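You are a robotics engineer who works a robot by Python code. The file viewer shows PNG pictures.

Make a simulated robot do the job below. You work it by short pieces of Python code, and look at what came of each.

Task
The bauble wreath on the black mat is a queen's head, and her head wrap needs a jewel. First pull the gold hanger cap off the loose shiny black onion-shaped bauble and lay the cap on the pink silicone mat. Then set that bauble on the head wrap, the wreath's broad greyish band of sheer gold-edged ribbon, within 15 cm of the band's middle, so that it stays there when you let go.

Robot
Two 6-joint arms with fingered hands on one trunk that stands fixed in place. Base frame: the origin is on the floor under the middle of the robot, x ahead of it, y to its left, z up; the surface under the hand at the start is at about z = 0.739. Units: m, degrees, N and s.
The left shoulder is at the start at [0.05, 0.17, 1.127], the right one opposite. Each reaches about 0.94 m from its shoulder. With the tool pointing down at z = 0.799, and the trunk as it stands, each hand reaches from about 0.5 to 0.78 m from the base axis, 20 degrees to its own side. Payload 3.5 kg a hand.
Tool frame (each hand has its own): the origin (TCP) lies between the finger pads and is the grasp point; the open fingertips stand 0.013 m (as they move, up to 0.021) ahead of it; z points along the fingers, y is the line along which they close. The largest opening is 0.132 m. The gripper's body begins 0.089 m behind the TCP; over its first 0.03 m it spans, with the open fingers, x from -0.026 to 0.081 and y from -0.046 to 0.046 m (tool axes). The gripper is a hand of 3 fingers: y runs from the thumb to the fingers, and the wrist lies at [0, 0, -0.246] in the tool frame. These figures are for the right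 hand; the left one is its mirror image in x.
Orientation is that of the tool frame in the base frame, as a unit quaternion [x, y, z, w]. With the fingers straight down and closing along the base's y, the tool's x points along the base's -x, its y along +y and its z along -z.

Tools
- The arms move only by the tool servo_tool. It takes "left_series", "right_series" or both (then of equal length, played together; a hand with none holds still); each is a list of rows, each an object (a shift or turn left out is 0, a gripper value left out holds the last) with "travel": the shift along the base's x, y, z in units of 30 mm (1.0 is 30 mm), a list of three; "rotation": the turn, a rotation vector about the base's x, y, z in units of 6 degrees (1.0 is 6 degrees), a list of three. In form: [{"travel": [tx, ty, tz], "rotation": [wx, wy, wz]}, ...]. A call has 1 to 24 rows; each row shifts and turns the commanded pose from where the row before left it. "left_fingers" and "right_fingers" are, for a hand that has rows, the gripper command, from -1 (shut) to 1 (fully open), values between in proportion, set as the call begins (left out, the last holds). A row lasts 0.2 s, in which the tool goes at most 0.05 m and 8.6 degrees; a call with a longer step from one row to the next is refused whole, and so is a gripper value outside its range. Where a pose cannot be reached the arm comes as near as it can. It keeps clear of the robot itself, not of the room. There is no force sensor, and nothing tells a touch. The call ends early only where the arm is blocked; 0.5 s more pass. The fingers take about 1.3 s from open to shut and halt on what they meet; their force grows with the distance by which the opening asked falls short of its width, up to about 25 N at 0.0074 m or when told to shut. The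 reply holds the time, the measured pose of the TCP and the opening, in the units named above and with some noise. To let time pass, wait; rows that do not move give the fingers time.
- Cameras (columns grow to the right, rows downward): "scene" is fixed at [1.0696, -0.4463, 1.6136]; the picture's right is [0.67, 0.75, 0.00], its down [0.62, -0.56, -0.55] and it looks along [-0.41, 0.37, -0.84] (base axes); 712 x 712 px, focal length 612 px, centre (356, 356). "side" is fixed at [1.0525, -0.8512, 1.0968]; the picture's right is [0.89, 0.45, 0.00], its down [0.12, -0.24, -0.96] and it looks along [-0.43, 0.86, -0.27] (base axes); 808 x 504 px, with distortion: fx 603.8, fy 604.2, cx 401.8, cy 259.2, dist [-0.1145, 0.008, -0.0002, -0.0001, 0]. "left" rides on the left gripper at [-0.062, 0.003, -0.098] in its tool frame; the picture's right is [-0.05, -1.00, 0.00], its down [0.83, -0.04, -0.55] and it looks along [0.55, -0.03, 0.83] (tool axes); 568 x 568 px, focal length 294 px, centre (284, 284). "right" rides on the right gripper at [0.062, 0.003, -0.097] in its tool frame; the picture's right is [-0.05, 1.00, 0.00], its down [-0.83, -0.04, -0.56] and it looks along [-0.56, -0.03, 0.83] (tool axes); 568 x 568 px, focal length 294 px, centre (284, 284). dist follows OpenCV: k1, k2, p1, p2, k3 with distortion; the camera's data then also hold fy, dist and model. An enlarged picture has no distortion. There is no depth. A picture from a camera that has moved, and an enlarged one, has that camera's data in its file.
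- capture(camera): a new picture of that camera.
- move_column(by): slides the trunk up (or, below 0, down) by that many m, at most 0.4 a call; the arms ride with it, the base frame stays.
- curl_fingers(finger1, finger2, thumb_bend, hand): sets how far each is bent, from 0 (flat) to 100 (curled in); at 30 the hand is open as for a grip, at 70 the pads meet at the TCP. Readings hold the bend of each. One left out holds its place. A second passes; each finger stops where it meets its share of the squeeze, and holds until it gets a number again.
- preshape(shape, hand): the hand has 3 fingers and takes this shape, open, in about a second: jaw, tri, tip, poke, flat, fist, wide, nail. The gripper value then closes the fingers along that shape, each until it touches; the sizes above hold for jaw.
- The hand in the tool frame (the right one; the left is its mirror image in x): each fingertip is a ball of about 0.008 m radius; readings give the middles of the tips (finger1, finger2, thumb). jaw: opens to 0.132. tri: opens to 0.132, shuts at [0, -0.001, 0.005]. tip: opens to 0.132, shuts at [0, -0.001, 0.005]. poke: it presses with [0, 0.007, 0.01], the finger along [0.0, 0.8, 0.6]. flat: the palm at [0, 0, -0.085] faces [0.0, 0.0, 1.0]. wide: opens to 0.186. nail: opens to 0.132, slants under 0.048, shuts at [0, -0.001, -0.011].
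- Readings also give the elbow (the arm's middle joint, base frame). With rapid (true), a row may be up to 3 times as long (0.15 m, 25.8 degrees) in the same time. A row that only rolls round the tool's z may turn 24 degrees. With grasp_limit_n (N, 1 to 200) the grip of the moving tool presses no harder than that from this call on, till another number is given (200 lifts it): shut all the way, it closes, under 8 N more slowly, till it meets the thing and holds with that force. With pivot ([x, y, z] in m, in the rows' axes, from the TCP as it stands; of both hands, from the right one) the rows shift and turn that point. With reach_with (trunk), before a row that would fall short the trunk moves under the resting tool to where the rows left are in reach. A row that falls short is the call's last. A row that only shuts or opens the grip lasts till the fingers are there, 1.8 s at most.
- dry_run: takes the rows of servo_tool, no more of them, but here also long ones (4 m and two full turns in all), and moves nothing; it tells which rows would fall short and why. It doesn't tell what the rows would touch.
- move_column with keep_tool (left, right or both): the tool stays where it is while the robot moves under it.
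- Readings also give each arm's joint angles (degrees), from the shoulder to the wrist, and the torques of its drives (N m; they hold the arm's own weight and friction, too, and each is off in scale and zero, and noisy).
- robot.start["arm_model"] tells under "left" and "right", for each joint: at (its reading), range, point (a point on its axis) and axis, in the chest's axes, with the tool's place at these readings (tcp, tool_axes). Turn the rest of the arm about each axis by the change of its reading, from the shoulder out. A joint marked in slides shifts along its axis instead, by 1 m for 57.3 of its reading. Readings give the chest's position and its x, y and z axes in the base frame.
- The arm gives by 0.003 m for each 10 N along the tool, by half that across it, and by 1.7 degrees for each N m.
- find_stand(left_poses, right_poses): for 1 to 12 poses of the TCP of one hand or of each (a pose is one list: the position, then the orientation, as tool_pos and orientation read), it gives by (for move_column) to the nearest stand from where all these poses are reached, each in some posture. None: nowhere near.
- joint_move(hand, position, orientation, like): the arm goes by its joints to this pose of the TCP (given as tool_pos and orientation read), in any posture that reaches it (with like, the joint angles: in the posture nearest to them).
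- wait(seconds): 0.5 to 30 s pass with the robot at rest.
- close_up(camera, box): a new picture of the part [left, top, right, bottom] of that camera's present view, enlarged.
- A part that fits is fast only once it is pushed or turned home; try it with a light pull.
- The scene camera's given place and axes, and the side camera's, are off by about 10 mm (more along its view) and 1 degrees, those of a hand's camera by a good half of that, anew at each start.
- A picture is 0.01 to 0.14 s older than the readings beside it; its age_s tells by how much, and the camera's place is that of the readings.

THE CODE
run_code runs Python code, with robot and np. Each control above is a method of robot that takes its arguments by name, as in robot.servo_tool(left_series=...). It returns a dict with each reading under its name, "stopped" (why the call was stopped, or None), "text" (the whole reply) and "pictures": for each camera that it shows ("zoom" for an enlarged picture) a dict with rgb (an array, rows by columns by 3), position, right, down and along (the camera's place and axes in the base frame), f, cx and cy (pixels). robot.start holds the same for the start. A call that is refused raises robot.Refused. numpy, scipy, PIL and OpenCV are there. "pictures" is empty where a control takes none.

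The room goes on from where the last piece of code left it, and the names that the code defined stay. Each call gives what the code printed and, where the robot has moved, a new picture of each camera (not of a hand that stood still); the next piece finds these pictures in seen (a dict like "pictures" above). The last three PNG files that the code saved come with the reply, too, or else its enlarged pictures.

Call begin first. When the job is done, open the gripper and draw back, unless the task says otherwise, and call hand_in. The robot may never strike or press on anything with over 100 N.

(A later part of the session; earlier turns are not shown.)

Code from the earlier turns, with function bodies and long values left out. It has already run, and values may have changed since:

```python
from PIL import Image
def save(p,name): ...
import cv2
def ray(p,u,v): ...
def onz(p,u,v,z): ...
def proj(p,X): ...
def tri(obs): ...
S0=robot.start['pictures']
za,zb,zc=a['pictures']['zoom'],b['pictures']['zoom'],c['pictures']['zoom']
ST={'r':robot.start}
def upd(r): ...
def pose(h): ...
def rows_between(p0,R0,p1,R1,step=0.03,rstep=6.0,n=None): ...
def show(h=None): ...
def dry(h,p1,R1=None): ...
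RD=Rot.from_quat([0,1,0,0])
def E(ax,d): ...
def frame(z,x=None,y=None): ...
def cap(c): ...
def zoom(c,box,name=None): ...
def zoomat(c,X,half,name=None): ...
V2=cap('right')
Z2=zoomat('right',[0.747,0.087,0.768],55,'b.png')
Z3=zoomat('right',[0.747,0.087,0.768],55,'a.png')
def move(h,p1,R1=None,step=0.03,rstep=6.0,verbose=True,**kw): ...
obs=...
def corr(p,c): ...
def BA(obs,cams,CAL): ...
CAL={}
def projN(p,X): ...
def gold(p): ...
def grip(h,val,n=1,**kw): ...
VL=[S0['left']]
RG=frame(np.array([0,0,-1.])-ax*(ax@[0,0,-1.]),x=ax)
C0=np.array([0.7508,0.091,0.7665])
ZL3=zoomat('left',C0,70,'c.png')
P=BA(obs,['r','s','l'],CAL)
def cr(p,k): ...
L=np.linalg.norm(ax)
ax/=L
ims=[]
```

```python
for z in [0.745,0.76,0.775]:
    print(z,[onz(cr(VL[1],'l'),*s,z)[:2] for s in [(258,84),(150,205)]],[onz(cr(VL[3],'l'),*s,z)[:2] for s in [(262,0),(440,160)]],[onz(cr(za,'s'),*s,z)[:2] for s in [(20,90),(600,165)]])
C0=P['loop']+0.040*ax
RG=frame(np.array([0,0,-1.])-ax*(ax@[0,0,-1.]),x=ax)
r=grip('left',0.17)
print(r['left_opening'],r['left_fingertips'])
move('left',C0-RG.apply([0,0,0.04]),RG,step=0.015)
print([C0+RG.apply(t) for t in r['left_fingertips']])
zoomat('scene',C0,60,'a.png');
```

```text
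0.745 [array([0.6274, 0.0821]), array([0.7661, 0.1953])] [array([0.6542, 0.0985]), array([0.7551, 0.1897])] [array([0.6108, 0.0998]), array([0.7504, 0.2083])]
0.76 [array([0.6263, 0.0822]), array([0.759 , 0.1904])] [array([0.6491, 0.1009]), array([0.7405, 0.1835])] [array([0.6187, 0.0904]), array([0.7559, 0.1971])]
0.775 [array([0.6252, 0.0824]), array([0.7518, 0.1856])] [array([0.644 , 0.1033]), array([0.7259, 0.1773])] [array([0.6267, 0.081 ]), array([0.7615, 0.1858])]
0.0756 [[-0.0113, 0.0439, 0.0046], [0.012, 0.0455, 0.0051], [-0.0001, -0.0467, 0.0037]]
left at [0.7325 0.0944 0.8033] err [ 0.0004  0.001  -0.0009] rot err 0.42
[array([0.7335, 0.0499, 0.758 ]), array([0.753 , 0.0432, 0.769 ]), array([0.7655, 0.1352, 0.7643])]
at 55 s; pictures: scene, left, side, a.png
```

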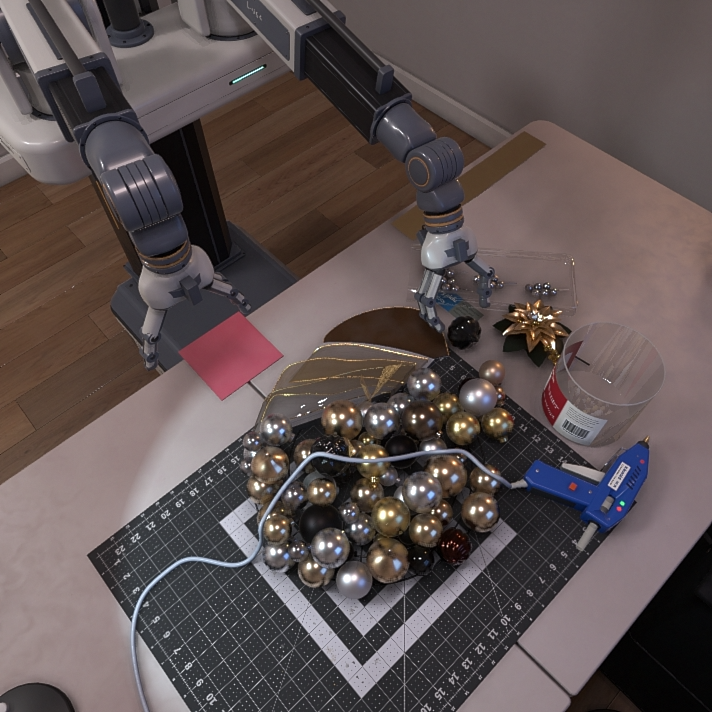

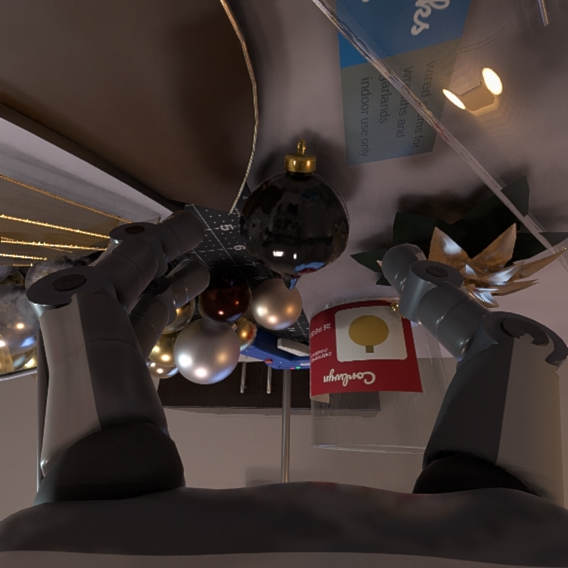

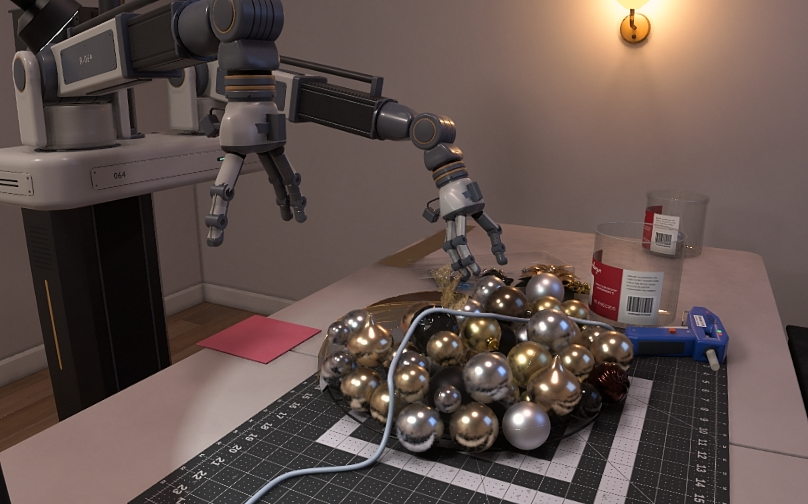

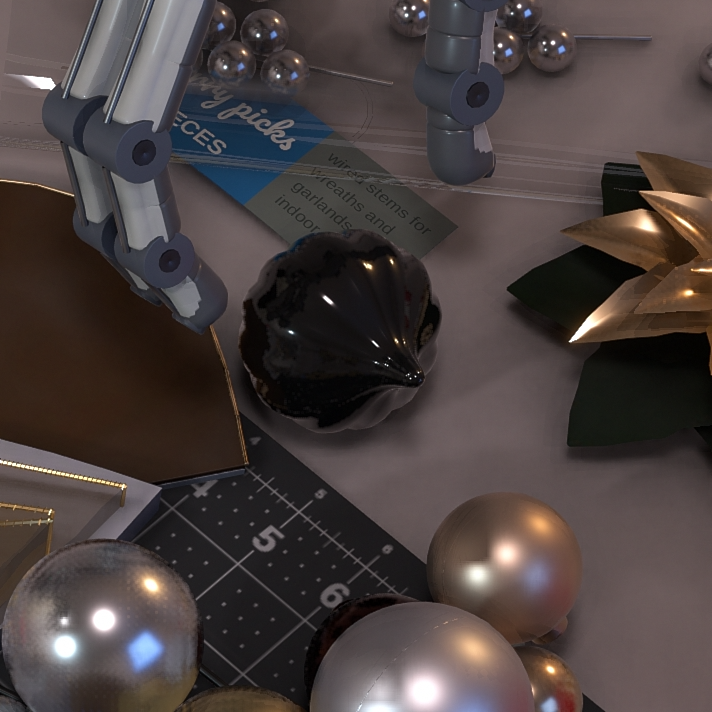

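```python
move('left',C0-RG.apply([0,0,0.015]),RG,step=0.01)
move('left',C0-RG.apply([0,0,0.002]),RG,step=0.007)
pre=cap('left');save(pre,'a.png')
r=grip('left',-1,n=8,grasp_limit_n=8)
print(r['text'])
zoom('left',[150,130,450,430],'b.png');zoomat('scene',C0,60,'c.png');
```

```text
left at [0.7457 0.0925 0.7795] err [-0.0009 -0.0002  0.0011] rot err 0.28
left at [0.7513 0.0908 0.769 ] err [-0.0003 -0.0001  0.0003] rot err 0.45
time_s: 59.6
left_tool_pos: [0.7514, 0.0906, 0.7689]
left_orientation: [0.959, -0.12, 0.254, 0.031]
left_opening: 0.0522
left_shape: jaw
left_bend: [54.0, 54.0, 55.0]
left_fingertips: [[-0.0116, 0.0339, 0.0049], [0.0127, 0.0339, 0.0038], [0.0005, -0.035, 0.0042]]
left_joint angles: [-4.9, 76.3, 0.0, 10.3, 6.2, -47.0, -102.5]
left_joint torques: [-0.02, 17.54, 0.35, -7.66, 0.12, 0.42, 0.04]
left_elbow: [0.535, 0.1272, 1.0061]
right_tool_pos: [0.5615, -0.2798, 0.9303]
right_orientation: [-0.001, 1.0, 0.0, 0.001]
right_opening: 0.1311
right_shape: jaw
right_bend: [30.0, 30.0, 31.0]
right_fingertips: [[0.0117, 0.0743, 0.0045], [-0.0112, 0.074, 0.0055], [0.0003, -0.0742, 0.0034]]
right_joint angles: [12.2, 95.6, 0.0, 5.9, 0.0, -95.4, -102.3]
right_joint torques: [-1.23, 11.56, 0.01, 3.27, 0.06, 0.07, -0.05]
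right_elbow: [0.4628, -0.2589, 1.1698]
left joints allow a turn about the tool's z of: [70.0, -270.0]
trunk travel left (down, up): [-0.612, 0.098]
chest position: [0.0008, 0.0, 1.1273]
chest axes: [[1.0, 0.0, -0.0011], [0.0, 1.0, 0.0002], [0.0011, -0.0002, 1.0]]
at 60 s; pictures: scene, left, side, a.png, b.png, c.png
```

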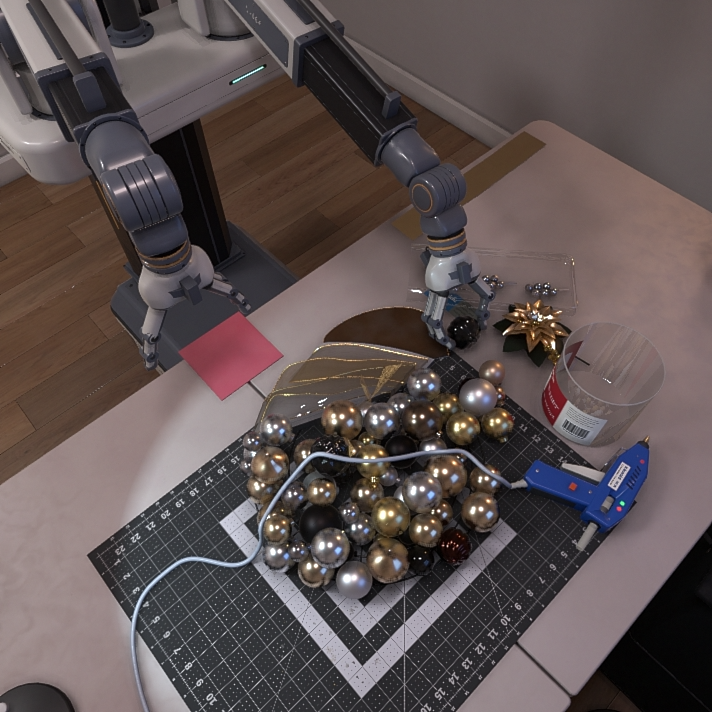

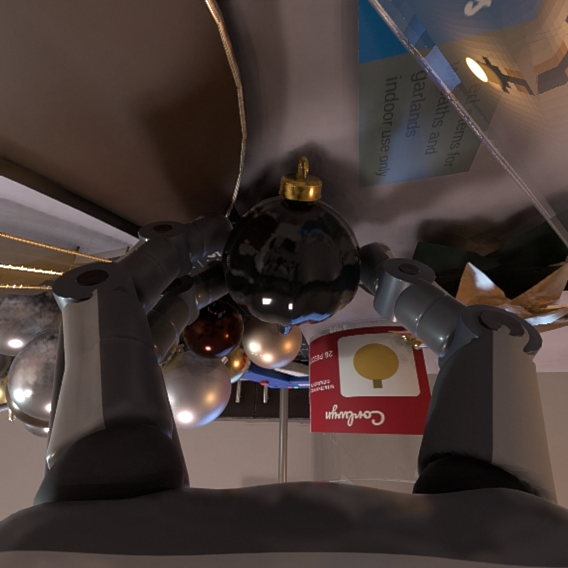

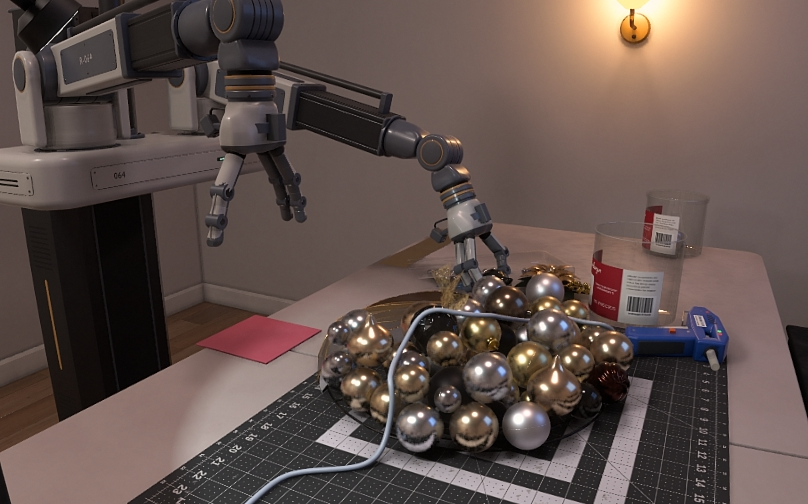

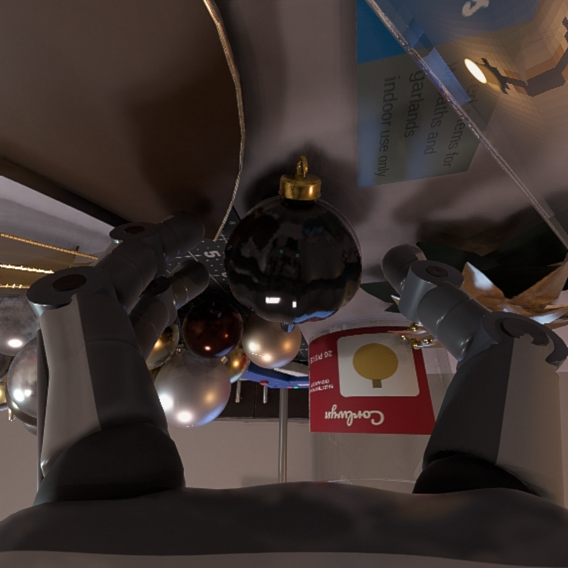

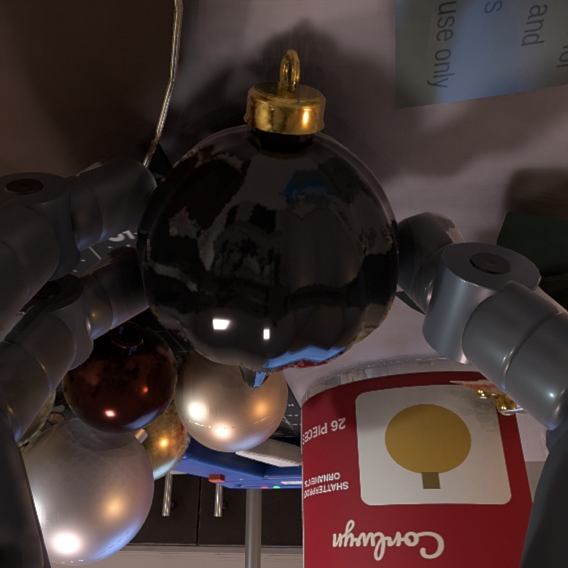

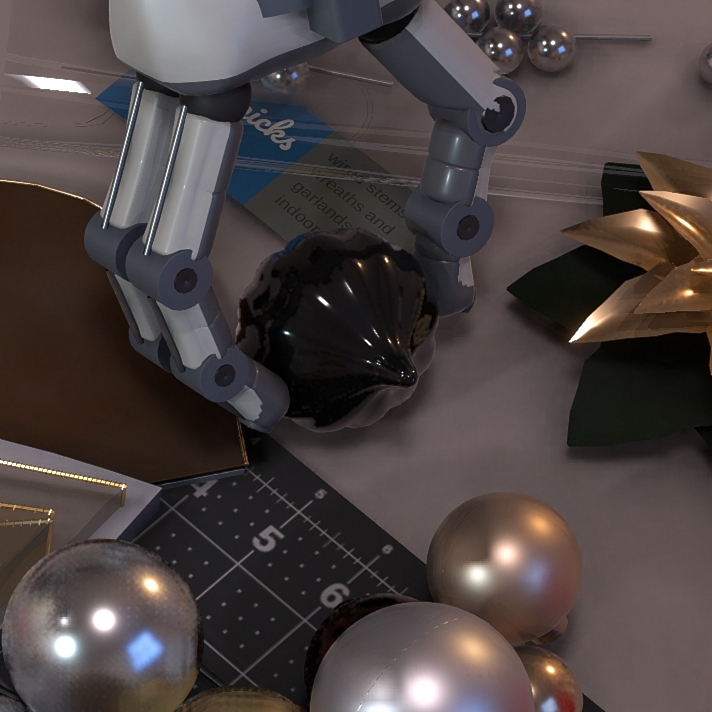

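```python
r=grip('left',-1,n=4,grasp_limit_n=18)
print(r['left_opening'],r['left_fingertips'])
zoom('left',[150,130,450,430],'a.png')
p,R=pose('left')
move('left',p+[0,0,0.02],R,step=0.007)
move('left',[0.69,0.10,0.88],R,step=0.02)
show('left')
zoom('left',[150,130,450,430],'b.png');
```

```text
0.0504 [[-0.0119, 0.033, 0.0045], [0.0127, 0.0339, 0.0038], [0.0003, -0.0338, 0.0041]]
left at [0.7507 0.0918 0.7906] err [ 0.0006 -0.0012 -0.0017] rot err 0.0
left at [0.6897 0.0988 0.8786] err [0.0003 0.0012 0.0014] rot err 0.19
left pos [0.6897, 0.0988, 0.8786] q [0.959, -0.121, 0.255, 0.03] open 0.0506 j [-4.5, 86.4, 0.0, 5.9, 5.6, -57.1, -101.7] tq [0.49, 16.04, 0.24, -1.12, 0.23, 0.29, -0.01]
at 63 s; pictures: scene, left, side, a.png, b.png
```

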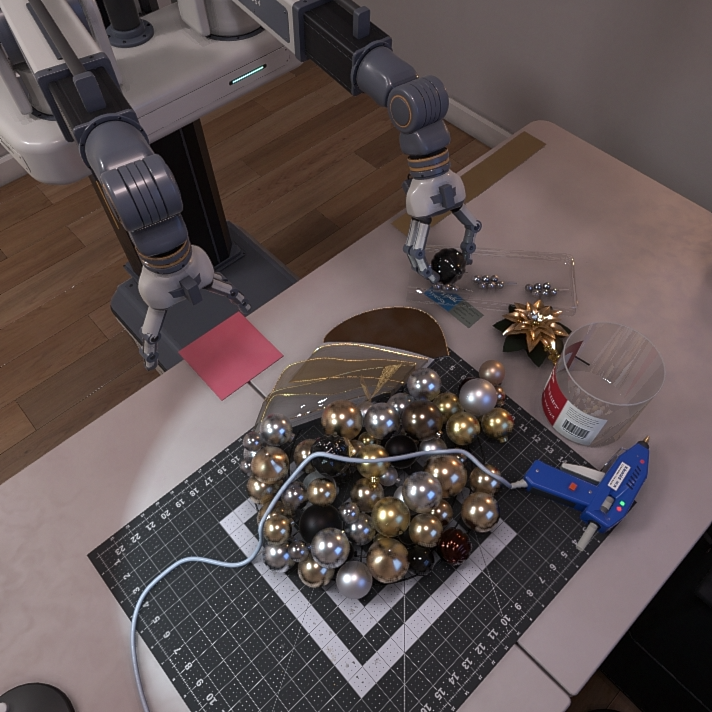

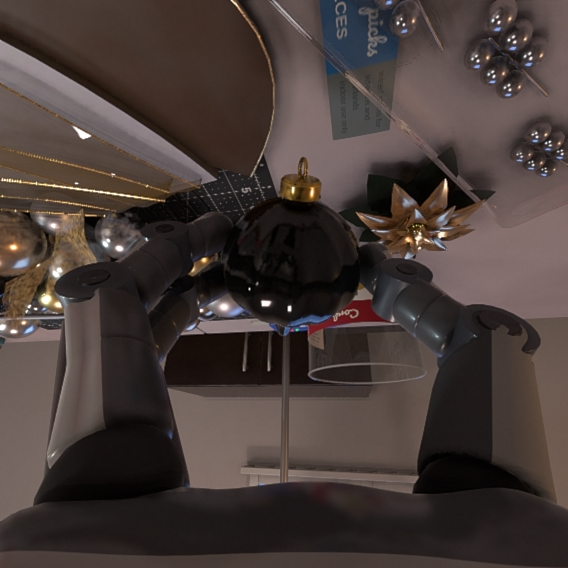

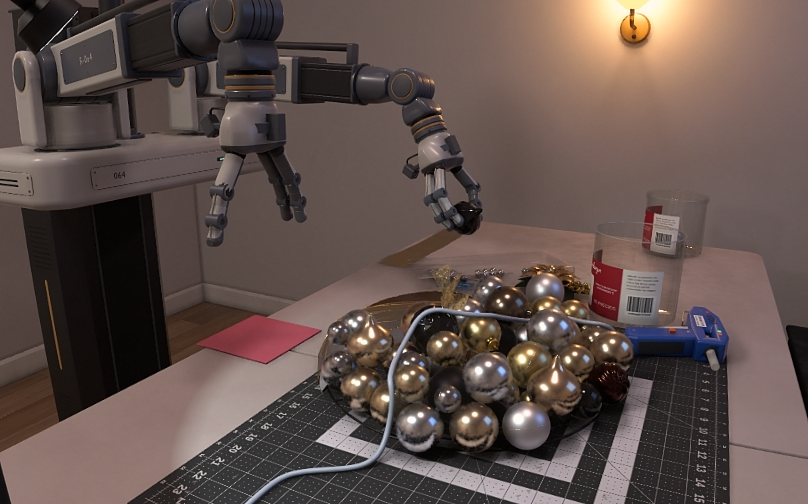

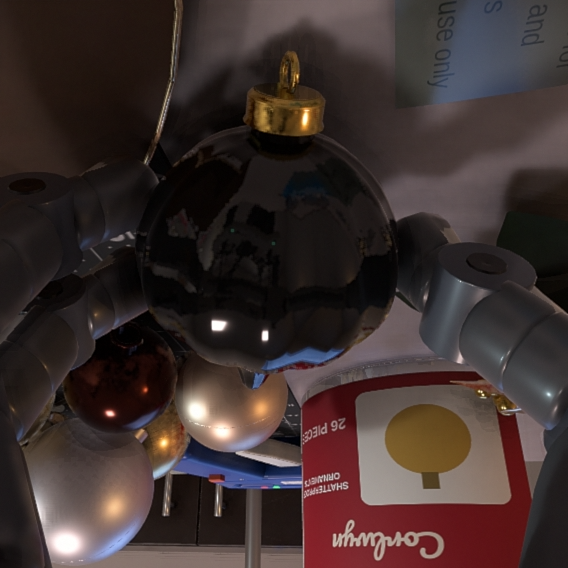

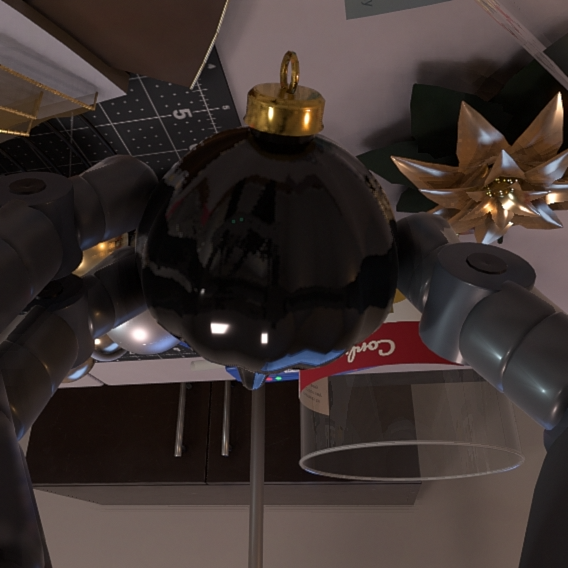

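```python
Y=E('z',-25)
RLp=Y*frame([0,-1,-1],x=[0,1,-1]); RRp=Y*frame([0,1,-1],x=[0,-1,-1])
PLp=np.array([0.60,0.02,0.84]); cdir=RLp.apply([-1,0,0]); print(cdir)
dry('left',PLp,RLp); dry('right',PLp+cdir*0.10,RRp)
print(np.degrees((RLp*pose('left')[1].inv()).magnitude()))
```

```text
[-0.2988 -0.6409  0.7071]
every row is in reach
left fingertips at the last pose, as now bent (base frame): [[0.625, -0.004, 0.846], [0.633, 0.011, 0.829], [0.568, 0.032, 0.839]]
every row is in reach
right fingertips at the last pose, as now bent (base frame): [[0.499, -0.018, 0.9], [0.507, -0.003, 0.917], [0.638, -0.075, 0.909]]
104.68035192225967
at 63 s; pictures: scene, side
```

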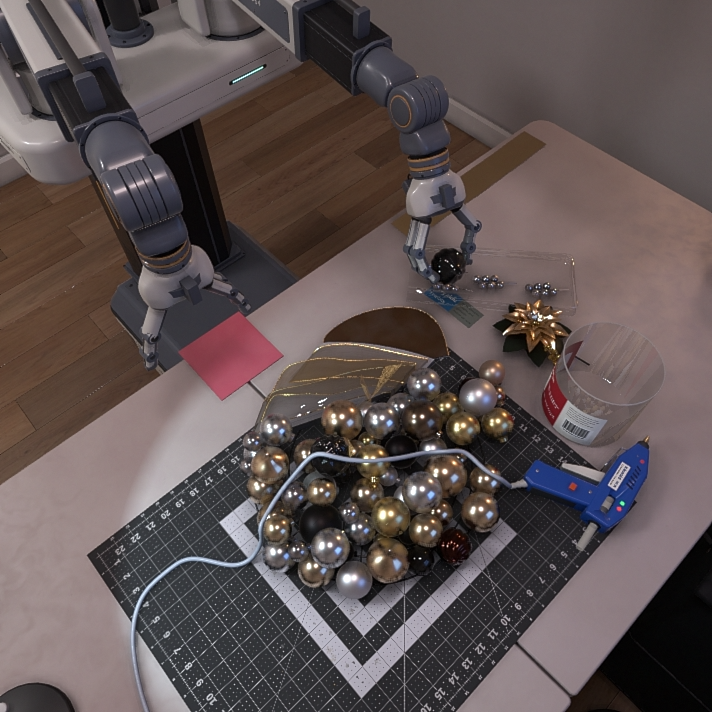

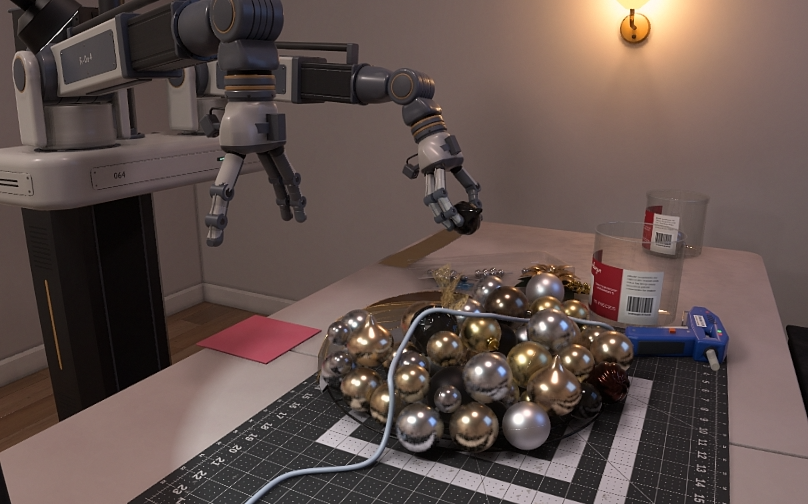

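```python
move('left',PLp,RLp,step=0.02,rstep=5)
grip('right',-0.5)
move('right',PLp+cdir*0.095,RRp,step=0.02,rstep=5)
show()
cm=PLp+cdir*0.034
A1=zoomat('right',cm,60,'a.png');A2=zoomat('left',cm,90,'b.png');A3=zoomat('side',cm,45,'c.png');A4=zoomat('scene',cm,59)
```

```text
left at [0.6    0.0189 0.8438] err [ 0.      0.0011 -0.0038] rot err 0.52
right at [ 0.5693 -0.0446  0.9087] err [ 0.0023  0.0037 -0.0015] rot err 0.47
left pos [0.6004, 0.0191, 0.8436] q [0.778, 0.496, -0.323, 0.208] open 0.0503 j [0.8, 80.0, 0.0, 12.1, 40.6, -100.2, -25.6] tq [0.05, 17.74, 0.16, -5.48, 0.94, -0.15, 0.0]
right pos [0.5693, -0.0446, 0.9087] q [-0.493, 0.781, 0.206, 0.324] open 0.0323 j [4.1, 84.3, 0.0, 1.6, 44.4, -71.1, -168.8] tq [-1.09, 9.94, -0.2, -0.95, 0.76, 0.2, 0.01]
at 74 s; pictures: scene, right, left, side, a.png, b.png, c.png
```

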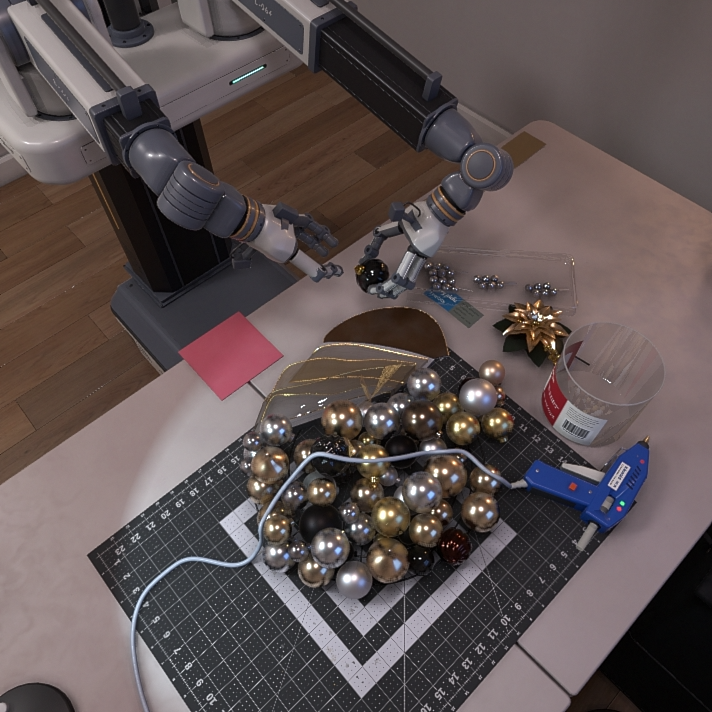

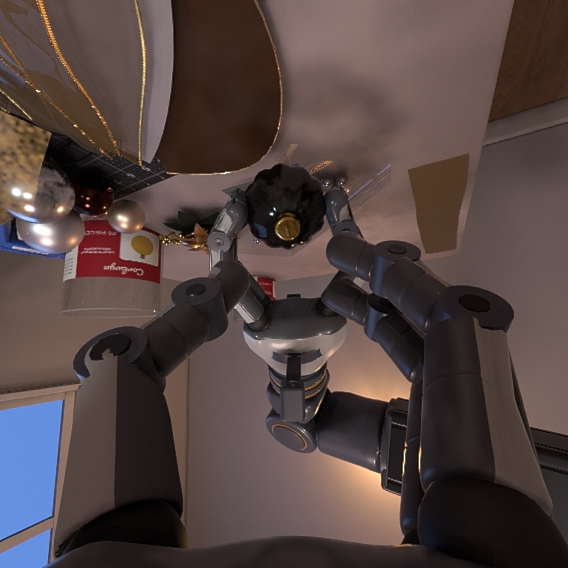

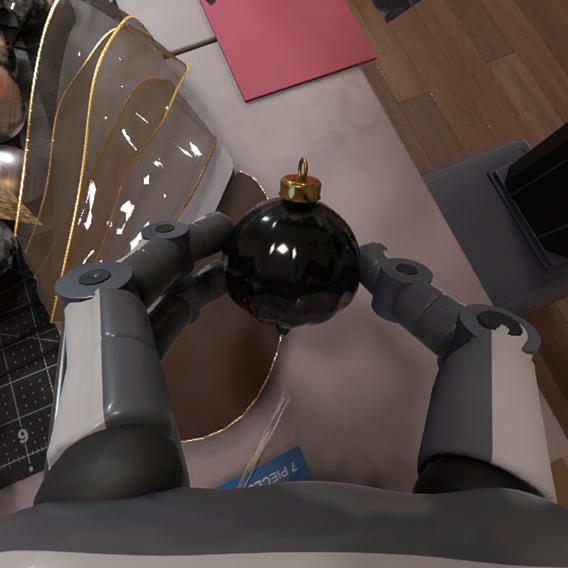

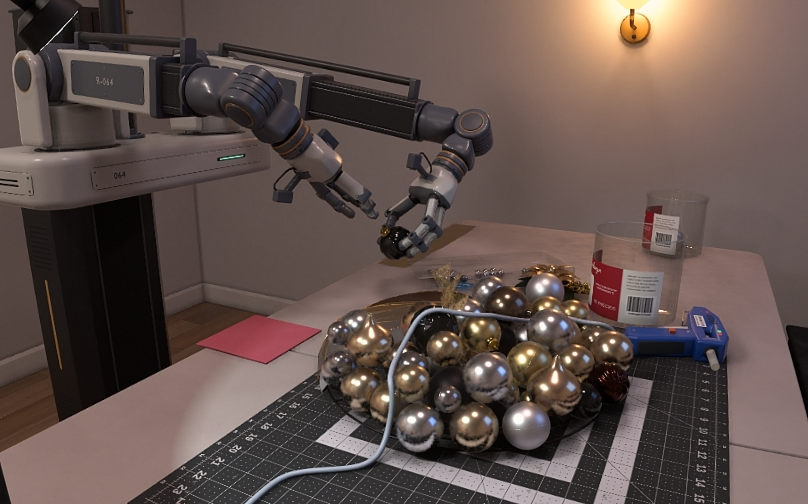

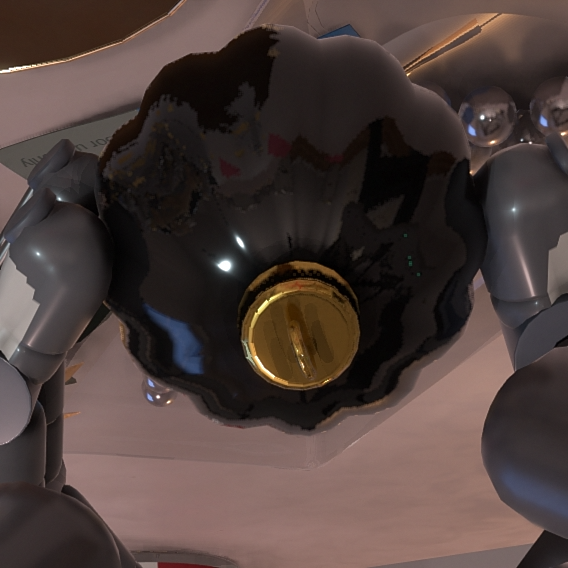

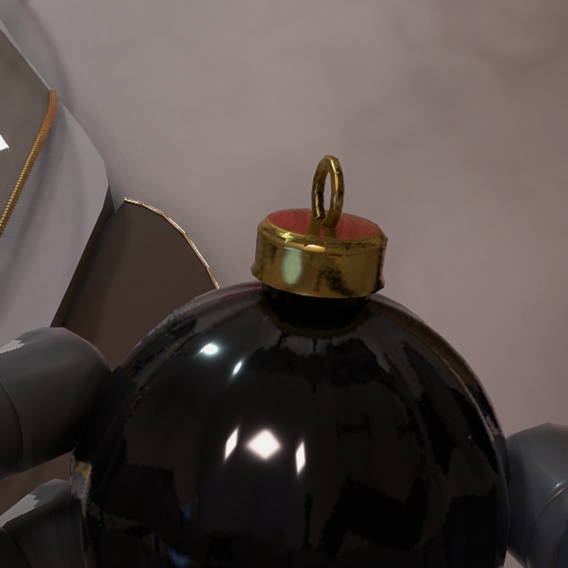

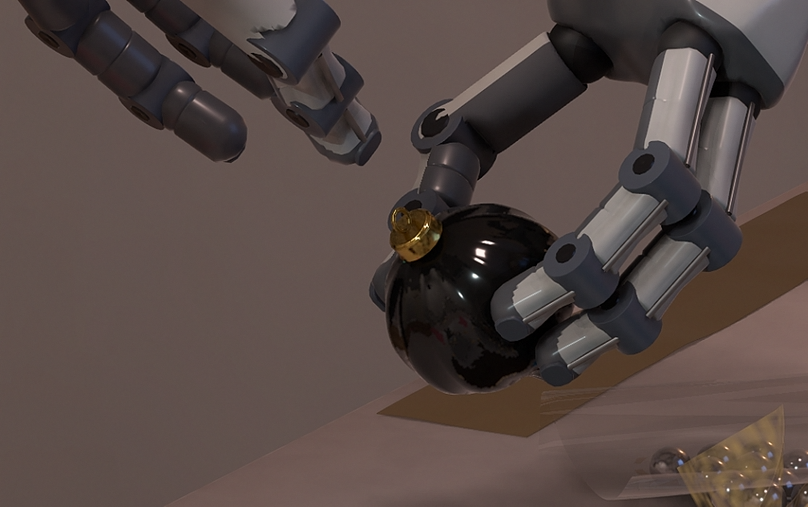

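```python
top,e=tri([(cr(A1,'r'),301,334),(cr(A2,'l'),323,226)]);print(top,e)
pl,Rl=pose('left');pr,Rr=pose('right')
print('top in L',Rl.inv().apply(top-pl),'in R',Rr.inv().apply(top-pr))
Lc=cap('left')
ctr,e=tri([(cr(A1,'r'),291,229),(cr(Lc,'l'),292,260)]);print('ctr in L',Rl.inv().apply(ctr-pl),e)
o,dd=ray(cr(Lc,'l'),283,334); print('tip ray at x=.04',[Rl.inv().apply(o+dd*t-pl) for t in (0.135,0.14,0.145)])
print('dia',118/A1['f']*((top-cr(A1,'r')['position'])@A1['along']),129/A2['f']*((top-cr(A2,'l')['position'])@A2['along']))
topL=Rl.inv().apply(top-pl)
u=(top-ctr)/np.linalg.norm(top-ctr);print('axis in L',Rl.inv().apply(u))
tgt=top-RRp.apply([0,0.002,0.022])
move('right',tgt,RRp,step=0.01)
B1=zoomat('right',top,70,'a.png');B2=zoomat('left',top,100,'b.png');B3=zoomat('side',top,45,'c.png')
show()
```

```text
[ 0.5881 -0.0044  0.8665] [0.0002, 0.0002]
top in L [-0.0349 -0.0012  0.0027] in R [-0.0013  0.0001  0.0612]
ctr in L [-0.0015  0.0001  0.0041] [0.0003, 0.0003]
tip ray at x=.04 [array([ 0.031 ,  0.0021, -0.0067]), array([ 0.0345,  0.0019, -0.0031]), array([0.0379, 0.0018, 0.0005])]
dia 0.01481675772716312 0.014520634064045997
axis in L [-0.9985 -0.0375 -0.0403]
right at [ 0.5825 -0.0183  0.8816] err [ 0.0009 -0.0011  0.0004] rot err 0.26
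left pos [0.6003, 0.0192, 0.8436] q [0.778, 0.496, -0.323, 0.208] open 0.0503 j [0.8, 80.0, 0.0, 12.1, 40.6, -100.2, -25.6] tq [-0.19, 17.31, 0.52, -5.3, 0.95, -0.15, 0.03]
right pos [0.5825, -0.0183, 0.8816] q [-0.498, 0.779, 0.204, 0.323] open 0.0323 j [0.7, 81.3, 0.0, 2.5, 44.6, -66.6, -169.0] tq [-1.37, 10.59, -0.19, -3.11, 0.66, 0.31, -0.05]
at 75 s; pictures: scene, right, side, a.png, b.png, c.png
```

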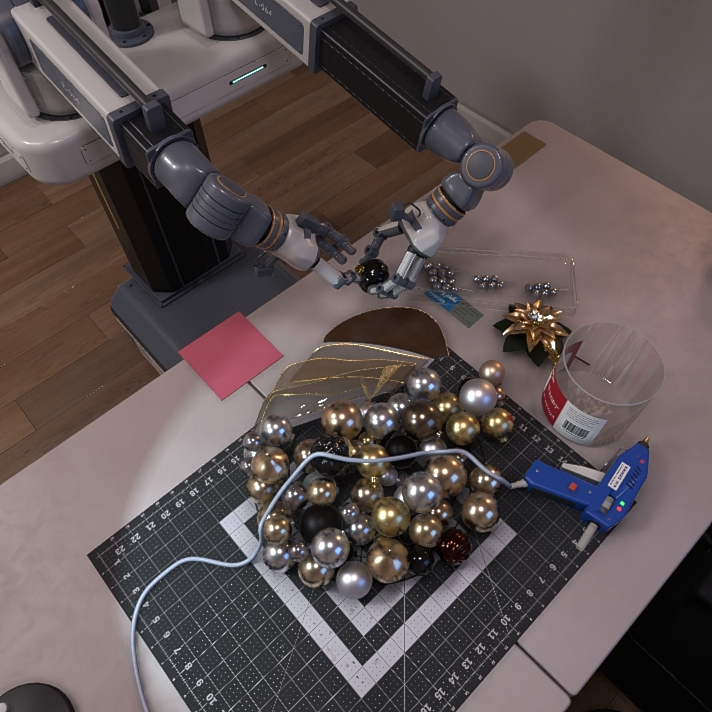

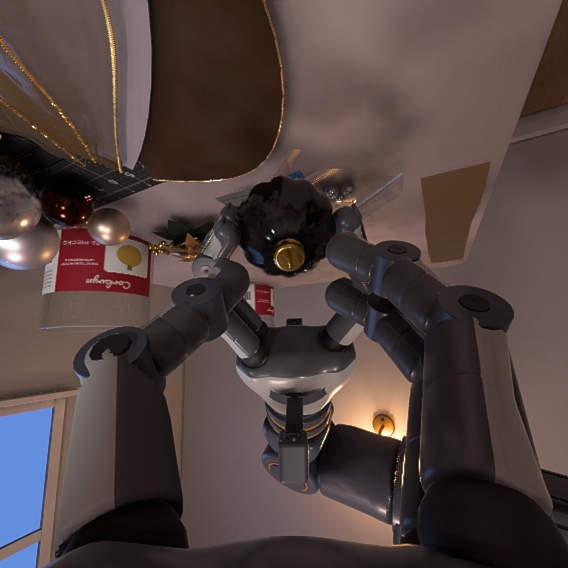

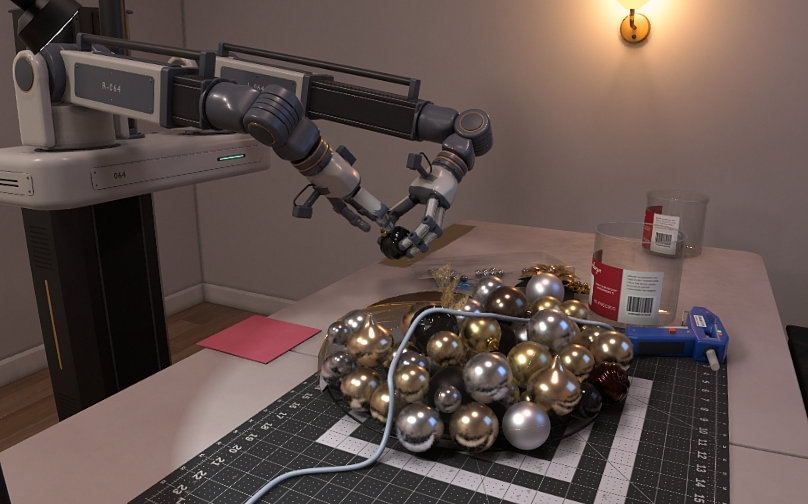

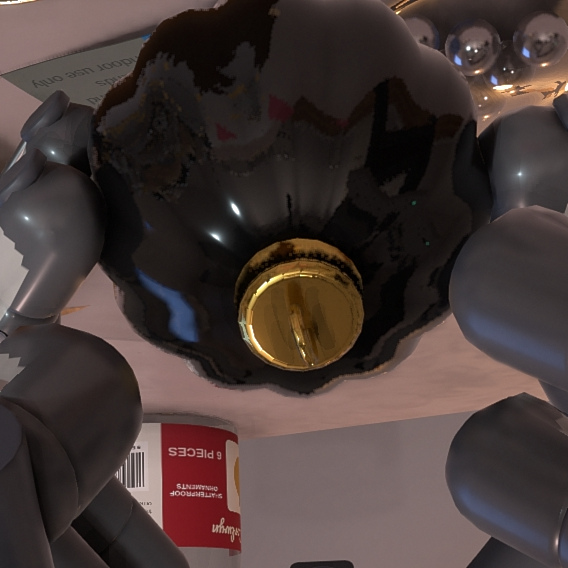

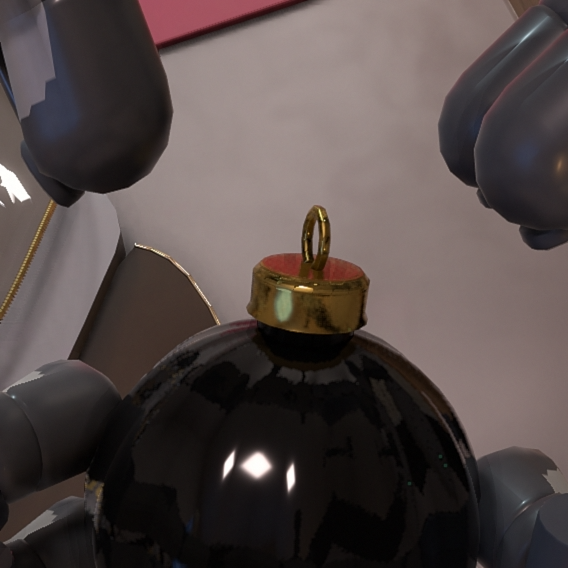

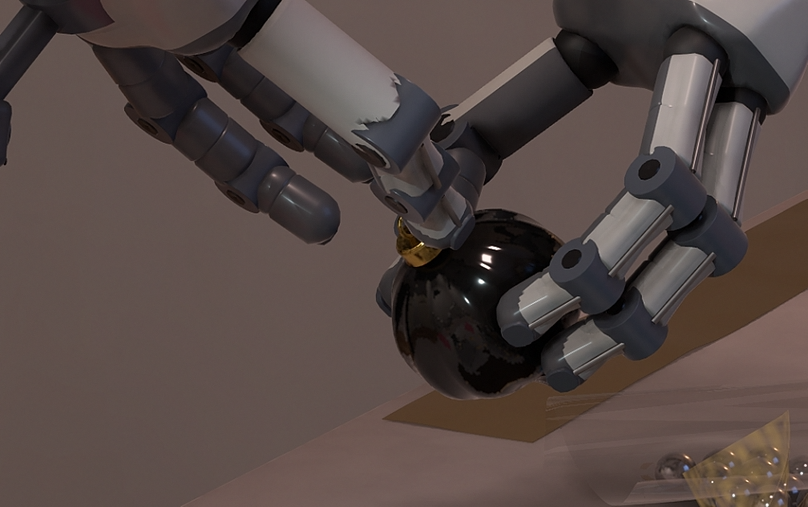

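```python
def overlay(p,k,balls,pts=()):
    q=cr(p,k);im=np.ascontiguousarray(np.clip(np.asarray(p['rgb']).astype(float)**0.7*5.2,0,255).astype(np.uint8))
    for X,rad in balls:
        dd=X-q['position'];Rb=frame(dd,x=[0.3,0.2,1]);t=np.linspace(0,2*np.pi,50)
        u,v=projN(q,X+Rb.apply(np.c_[rad*np.cos(t),rad*np.sin(t),0*t]));cv2.polylines(im,[np.c_[u,v].astype(np.int32)],True,(0,255,0),1)
    for X in pts:
        u,v=proj(q,X);cv2.drawMarker(im,(int(u),int(v)),(255,0,0),cv2.MARKER_CROSS,10)
    return im
def tips(h):
    p,R=pose(h);return [p+R.apply(t) for t in ST['r'][h+'_fingertips']]
print(ST['r']['right_fingertips'])
top2,e=tri([(cr(B1,'r'),302,315),(cr(B2,'l'),312,269)]);print(top2,e)
pr,Rr=pose('right');print('top in R',Rr.inv().apply(top2-pr))
bl=[(t,0.008) for t in tips('right')+tips('left')]
Image.fromarray(np.hstack([overlay(B1,'r',bl,[top2]),overlay(B2,'l',bl,[top2])])).save('a.png')
```

```text
[[0.0125, 0.0242, 0.0049], [-0.0116, 0.0236, 0.0045], [0.0003, -0.0262, 0.0044]]
[ 0.5876 -0.0048  0.8654] [0.0003, 0.0003]
top in R [0.0013 0.0012 0.0216]
at 75 s; pictures: a.png
```

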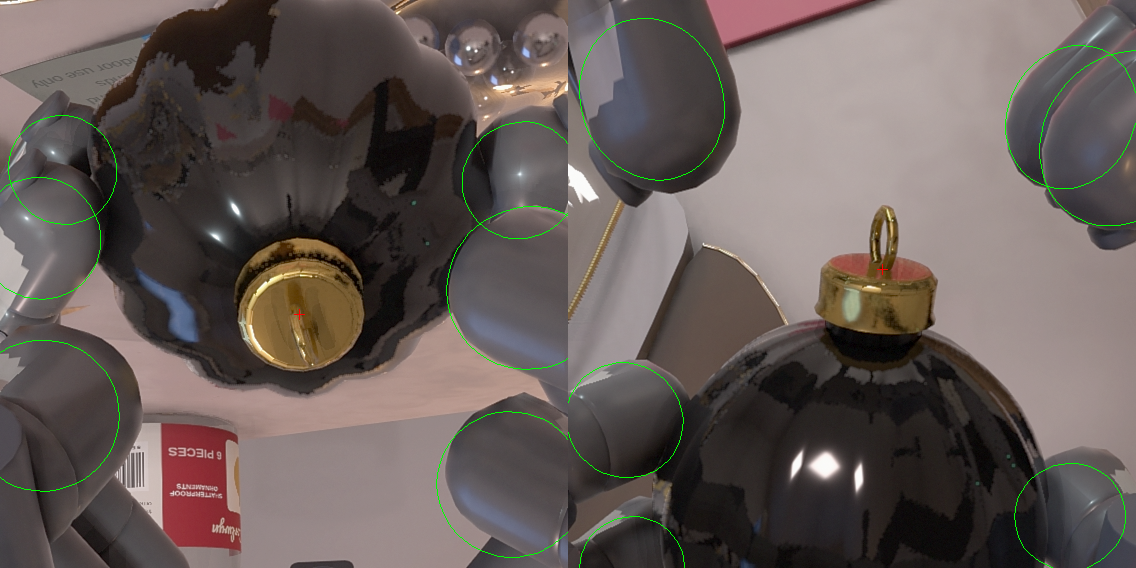

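```python
def nudge(h,d,rv=(0,0,0),n=1,**kw):
    d=np.array(d,float);rv=np.array(rv,float)
    r=upd(robot.servo_tool(**{h+'_series':[{'travel':list(map(float,d/n/0.03)),'rotation':list(map(float,rv/n/6))}]*n},**kw))
    if r['stopped']: print('STOPPED',r['stopped'])
    return r
r=grip('right',-0.62);print(r['right_opening'],r['right_fingertips'])
pr,Rr=pose('right')
want=np.array([0.0,0.002,0.0025])
cur=np.array([0.0010,0.0012,0.0216])
nudge('right',Rr.apply(cur-want),n=4)
upd(robot.wait(seconds=0.5))
B1=zoomat('right',top2,70);B2=zoomat('left',top2,100);B3=zoomat('side',top2,45,'c.png')
pr,Rr=pose('right');print('top in R',Rr.inv().apply(top2-pr))
bl=[(t,0.008) for t in tips('right')]
Image.fromarray(np.hstack([overlay(B1,'r',bl,[top2]),overlay(B2,'l',bl,[top2])])).save('a.png')
show()
```

```text
0.0254 [[0.0123, 0.0203, 0.0051], [-0.0118, 0.0198, 0.0045], [0.0005, -0.021, 0.0037]]
top in R [0.0008 0.003  0.0026]
left pos [0.6004, 0.0192, 0.8435] q [0.778, 0.496, -0.323, 0.208] open 0.0503 j [0.8, 80.0, 0.0, 12.1, 40.6, -100.2, -25.6] tq [-0.11, 16.8, 0.12, -5.14, 0.96, -0.18, 0.0]
right pos [0.5897, -0.0072, 0.8678] q [-0.498, 0.779, 0.203, 0.324] open 0.0257 j [-0.7, 79.7, 0.0, 3.0, 44.9, -64.6, -169.2] tq [-1.19, 10.79, -0.19, -3.33, 0.64, 0.2, -0.01]
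at 78 s; pictures: scene, right, side, c.png, a.png
```

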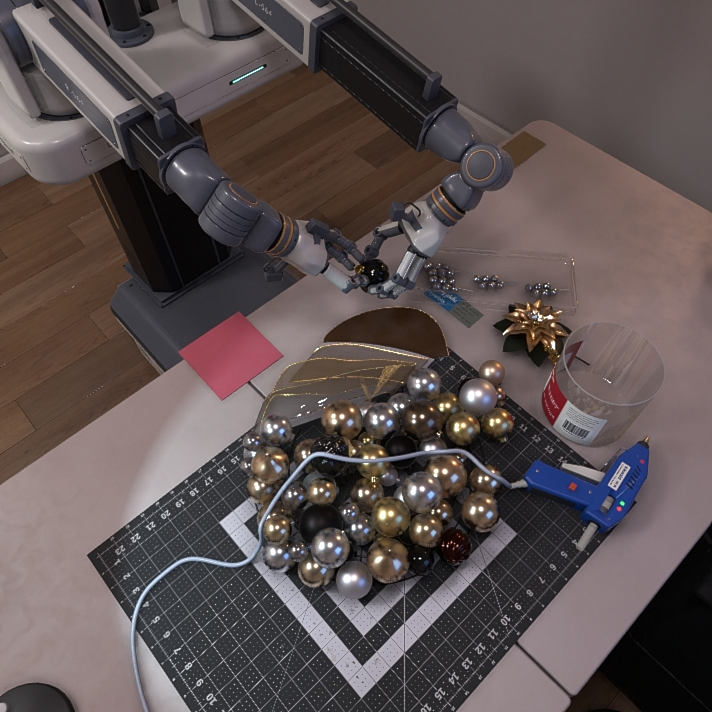

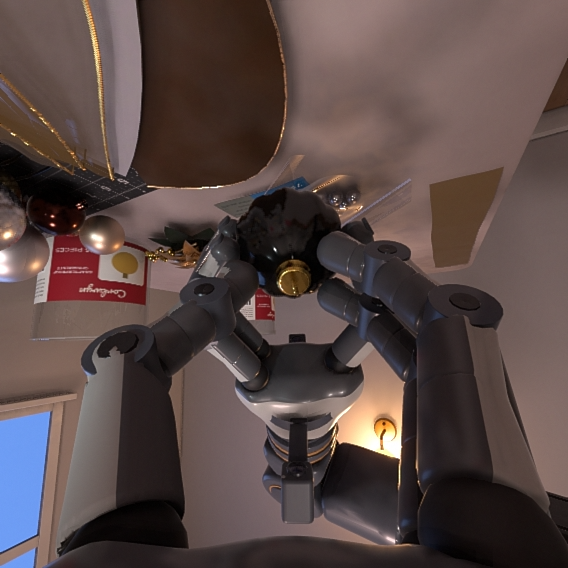

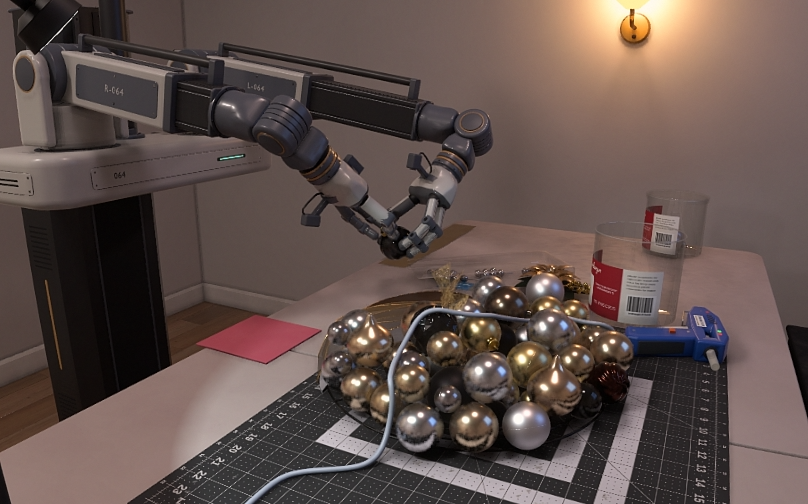

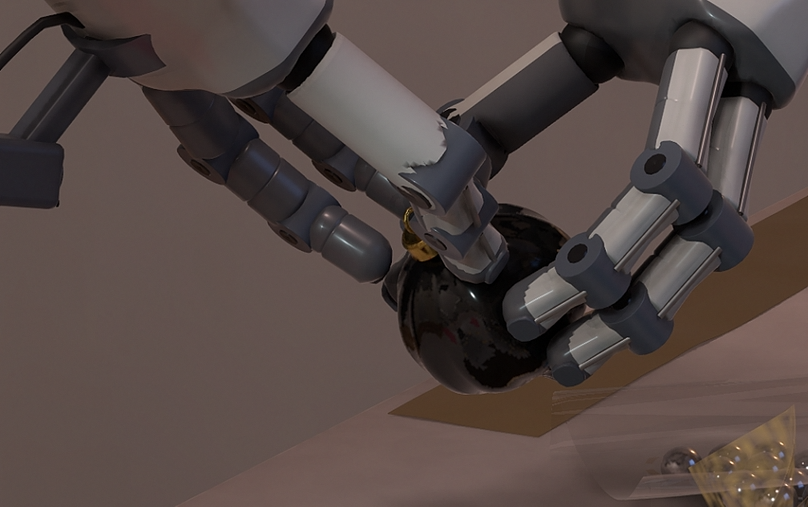

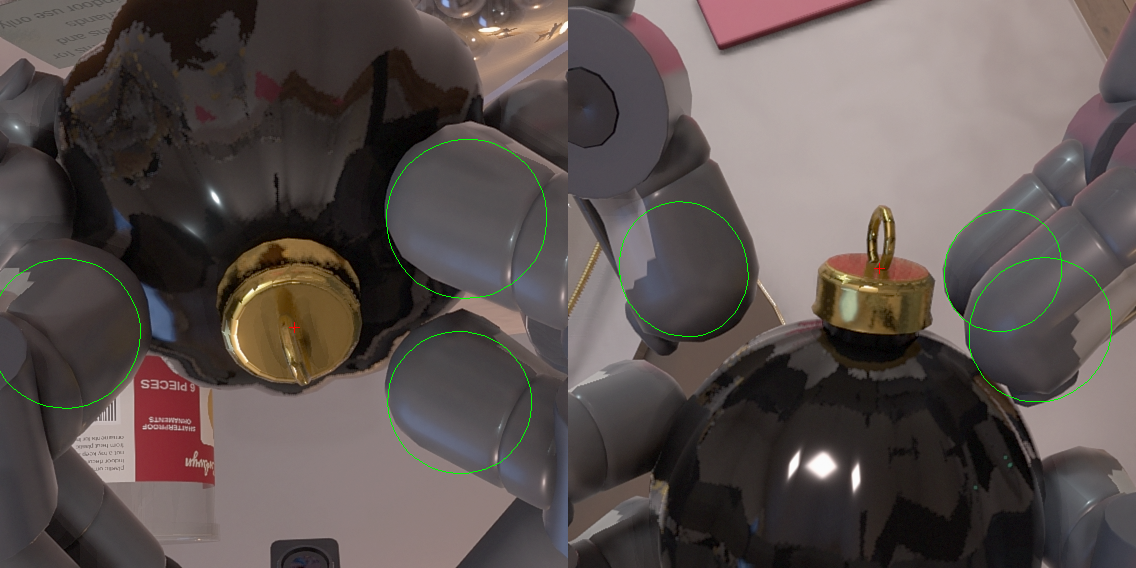

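```python
pr,Rr=pose('right')
nudge('right',Rr.apply([0.0003,0.0004,0.0012]),n=1)
r=grip('right',-1,n=7,grasp_limit_n=7)
print(r['right_opening'],r['right_fingertips'])
def look2():
    global B1,B2
    B1=zoomat('right',top2,70);B2=zoomat('left',top2,100)
    bl=[(t,0.008) for t in tips('right')]
    return np.hstack([overlay(B1,'r',[],[]),overlay(B2,'l',[],[])])
i1=look2()
r=grip('right',-1,n=4,grasp_limit_n=15)
print(r['right_opening'],r['right_fingertips'])
Image.fromarray(np.vstack([i1,look2()])).save('a.png')
show()
```

```text
0.0142 [[0.0116, 0.0115, 0.0035], [-0.0124, 0.0143, 0.0038], [0.0002, -0.0131, 0.0032]]
0.0142 [[0.0116, 0.0115, 0.0035], [-0.0124, 0.0143, 0.0038], [0.0002, -0.0131, 0.0032]]
left pos [0.5999, 0.0202, 0.842] q [0.778, 0.497, -0.323, 0.208] open 0.0503 j [0.8, 79.9, 0.0, 12.1, 40.6, -100.2, -25.7] tq [-1.57, 17.88, 0.55, -8.26, 1.63, -0.43, 0.05]
right pos [0.589, -0.0075, 0.8665] q [-0.498, 0.778, 0.205, 0.323] open 0.0142 j [-0.7, 79.5, 0.0, 3.0, 44.9, -64.5, -169.3] tq [-1.95, 10.46, -0.21, -1.61, 0.79, 0.57, -0.04]
at 81 s; pictures: scene, right, side, a.png
```

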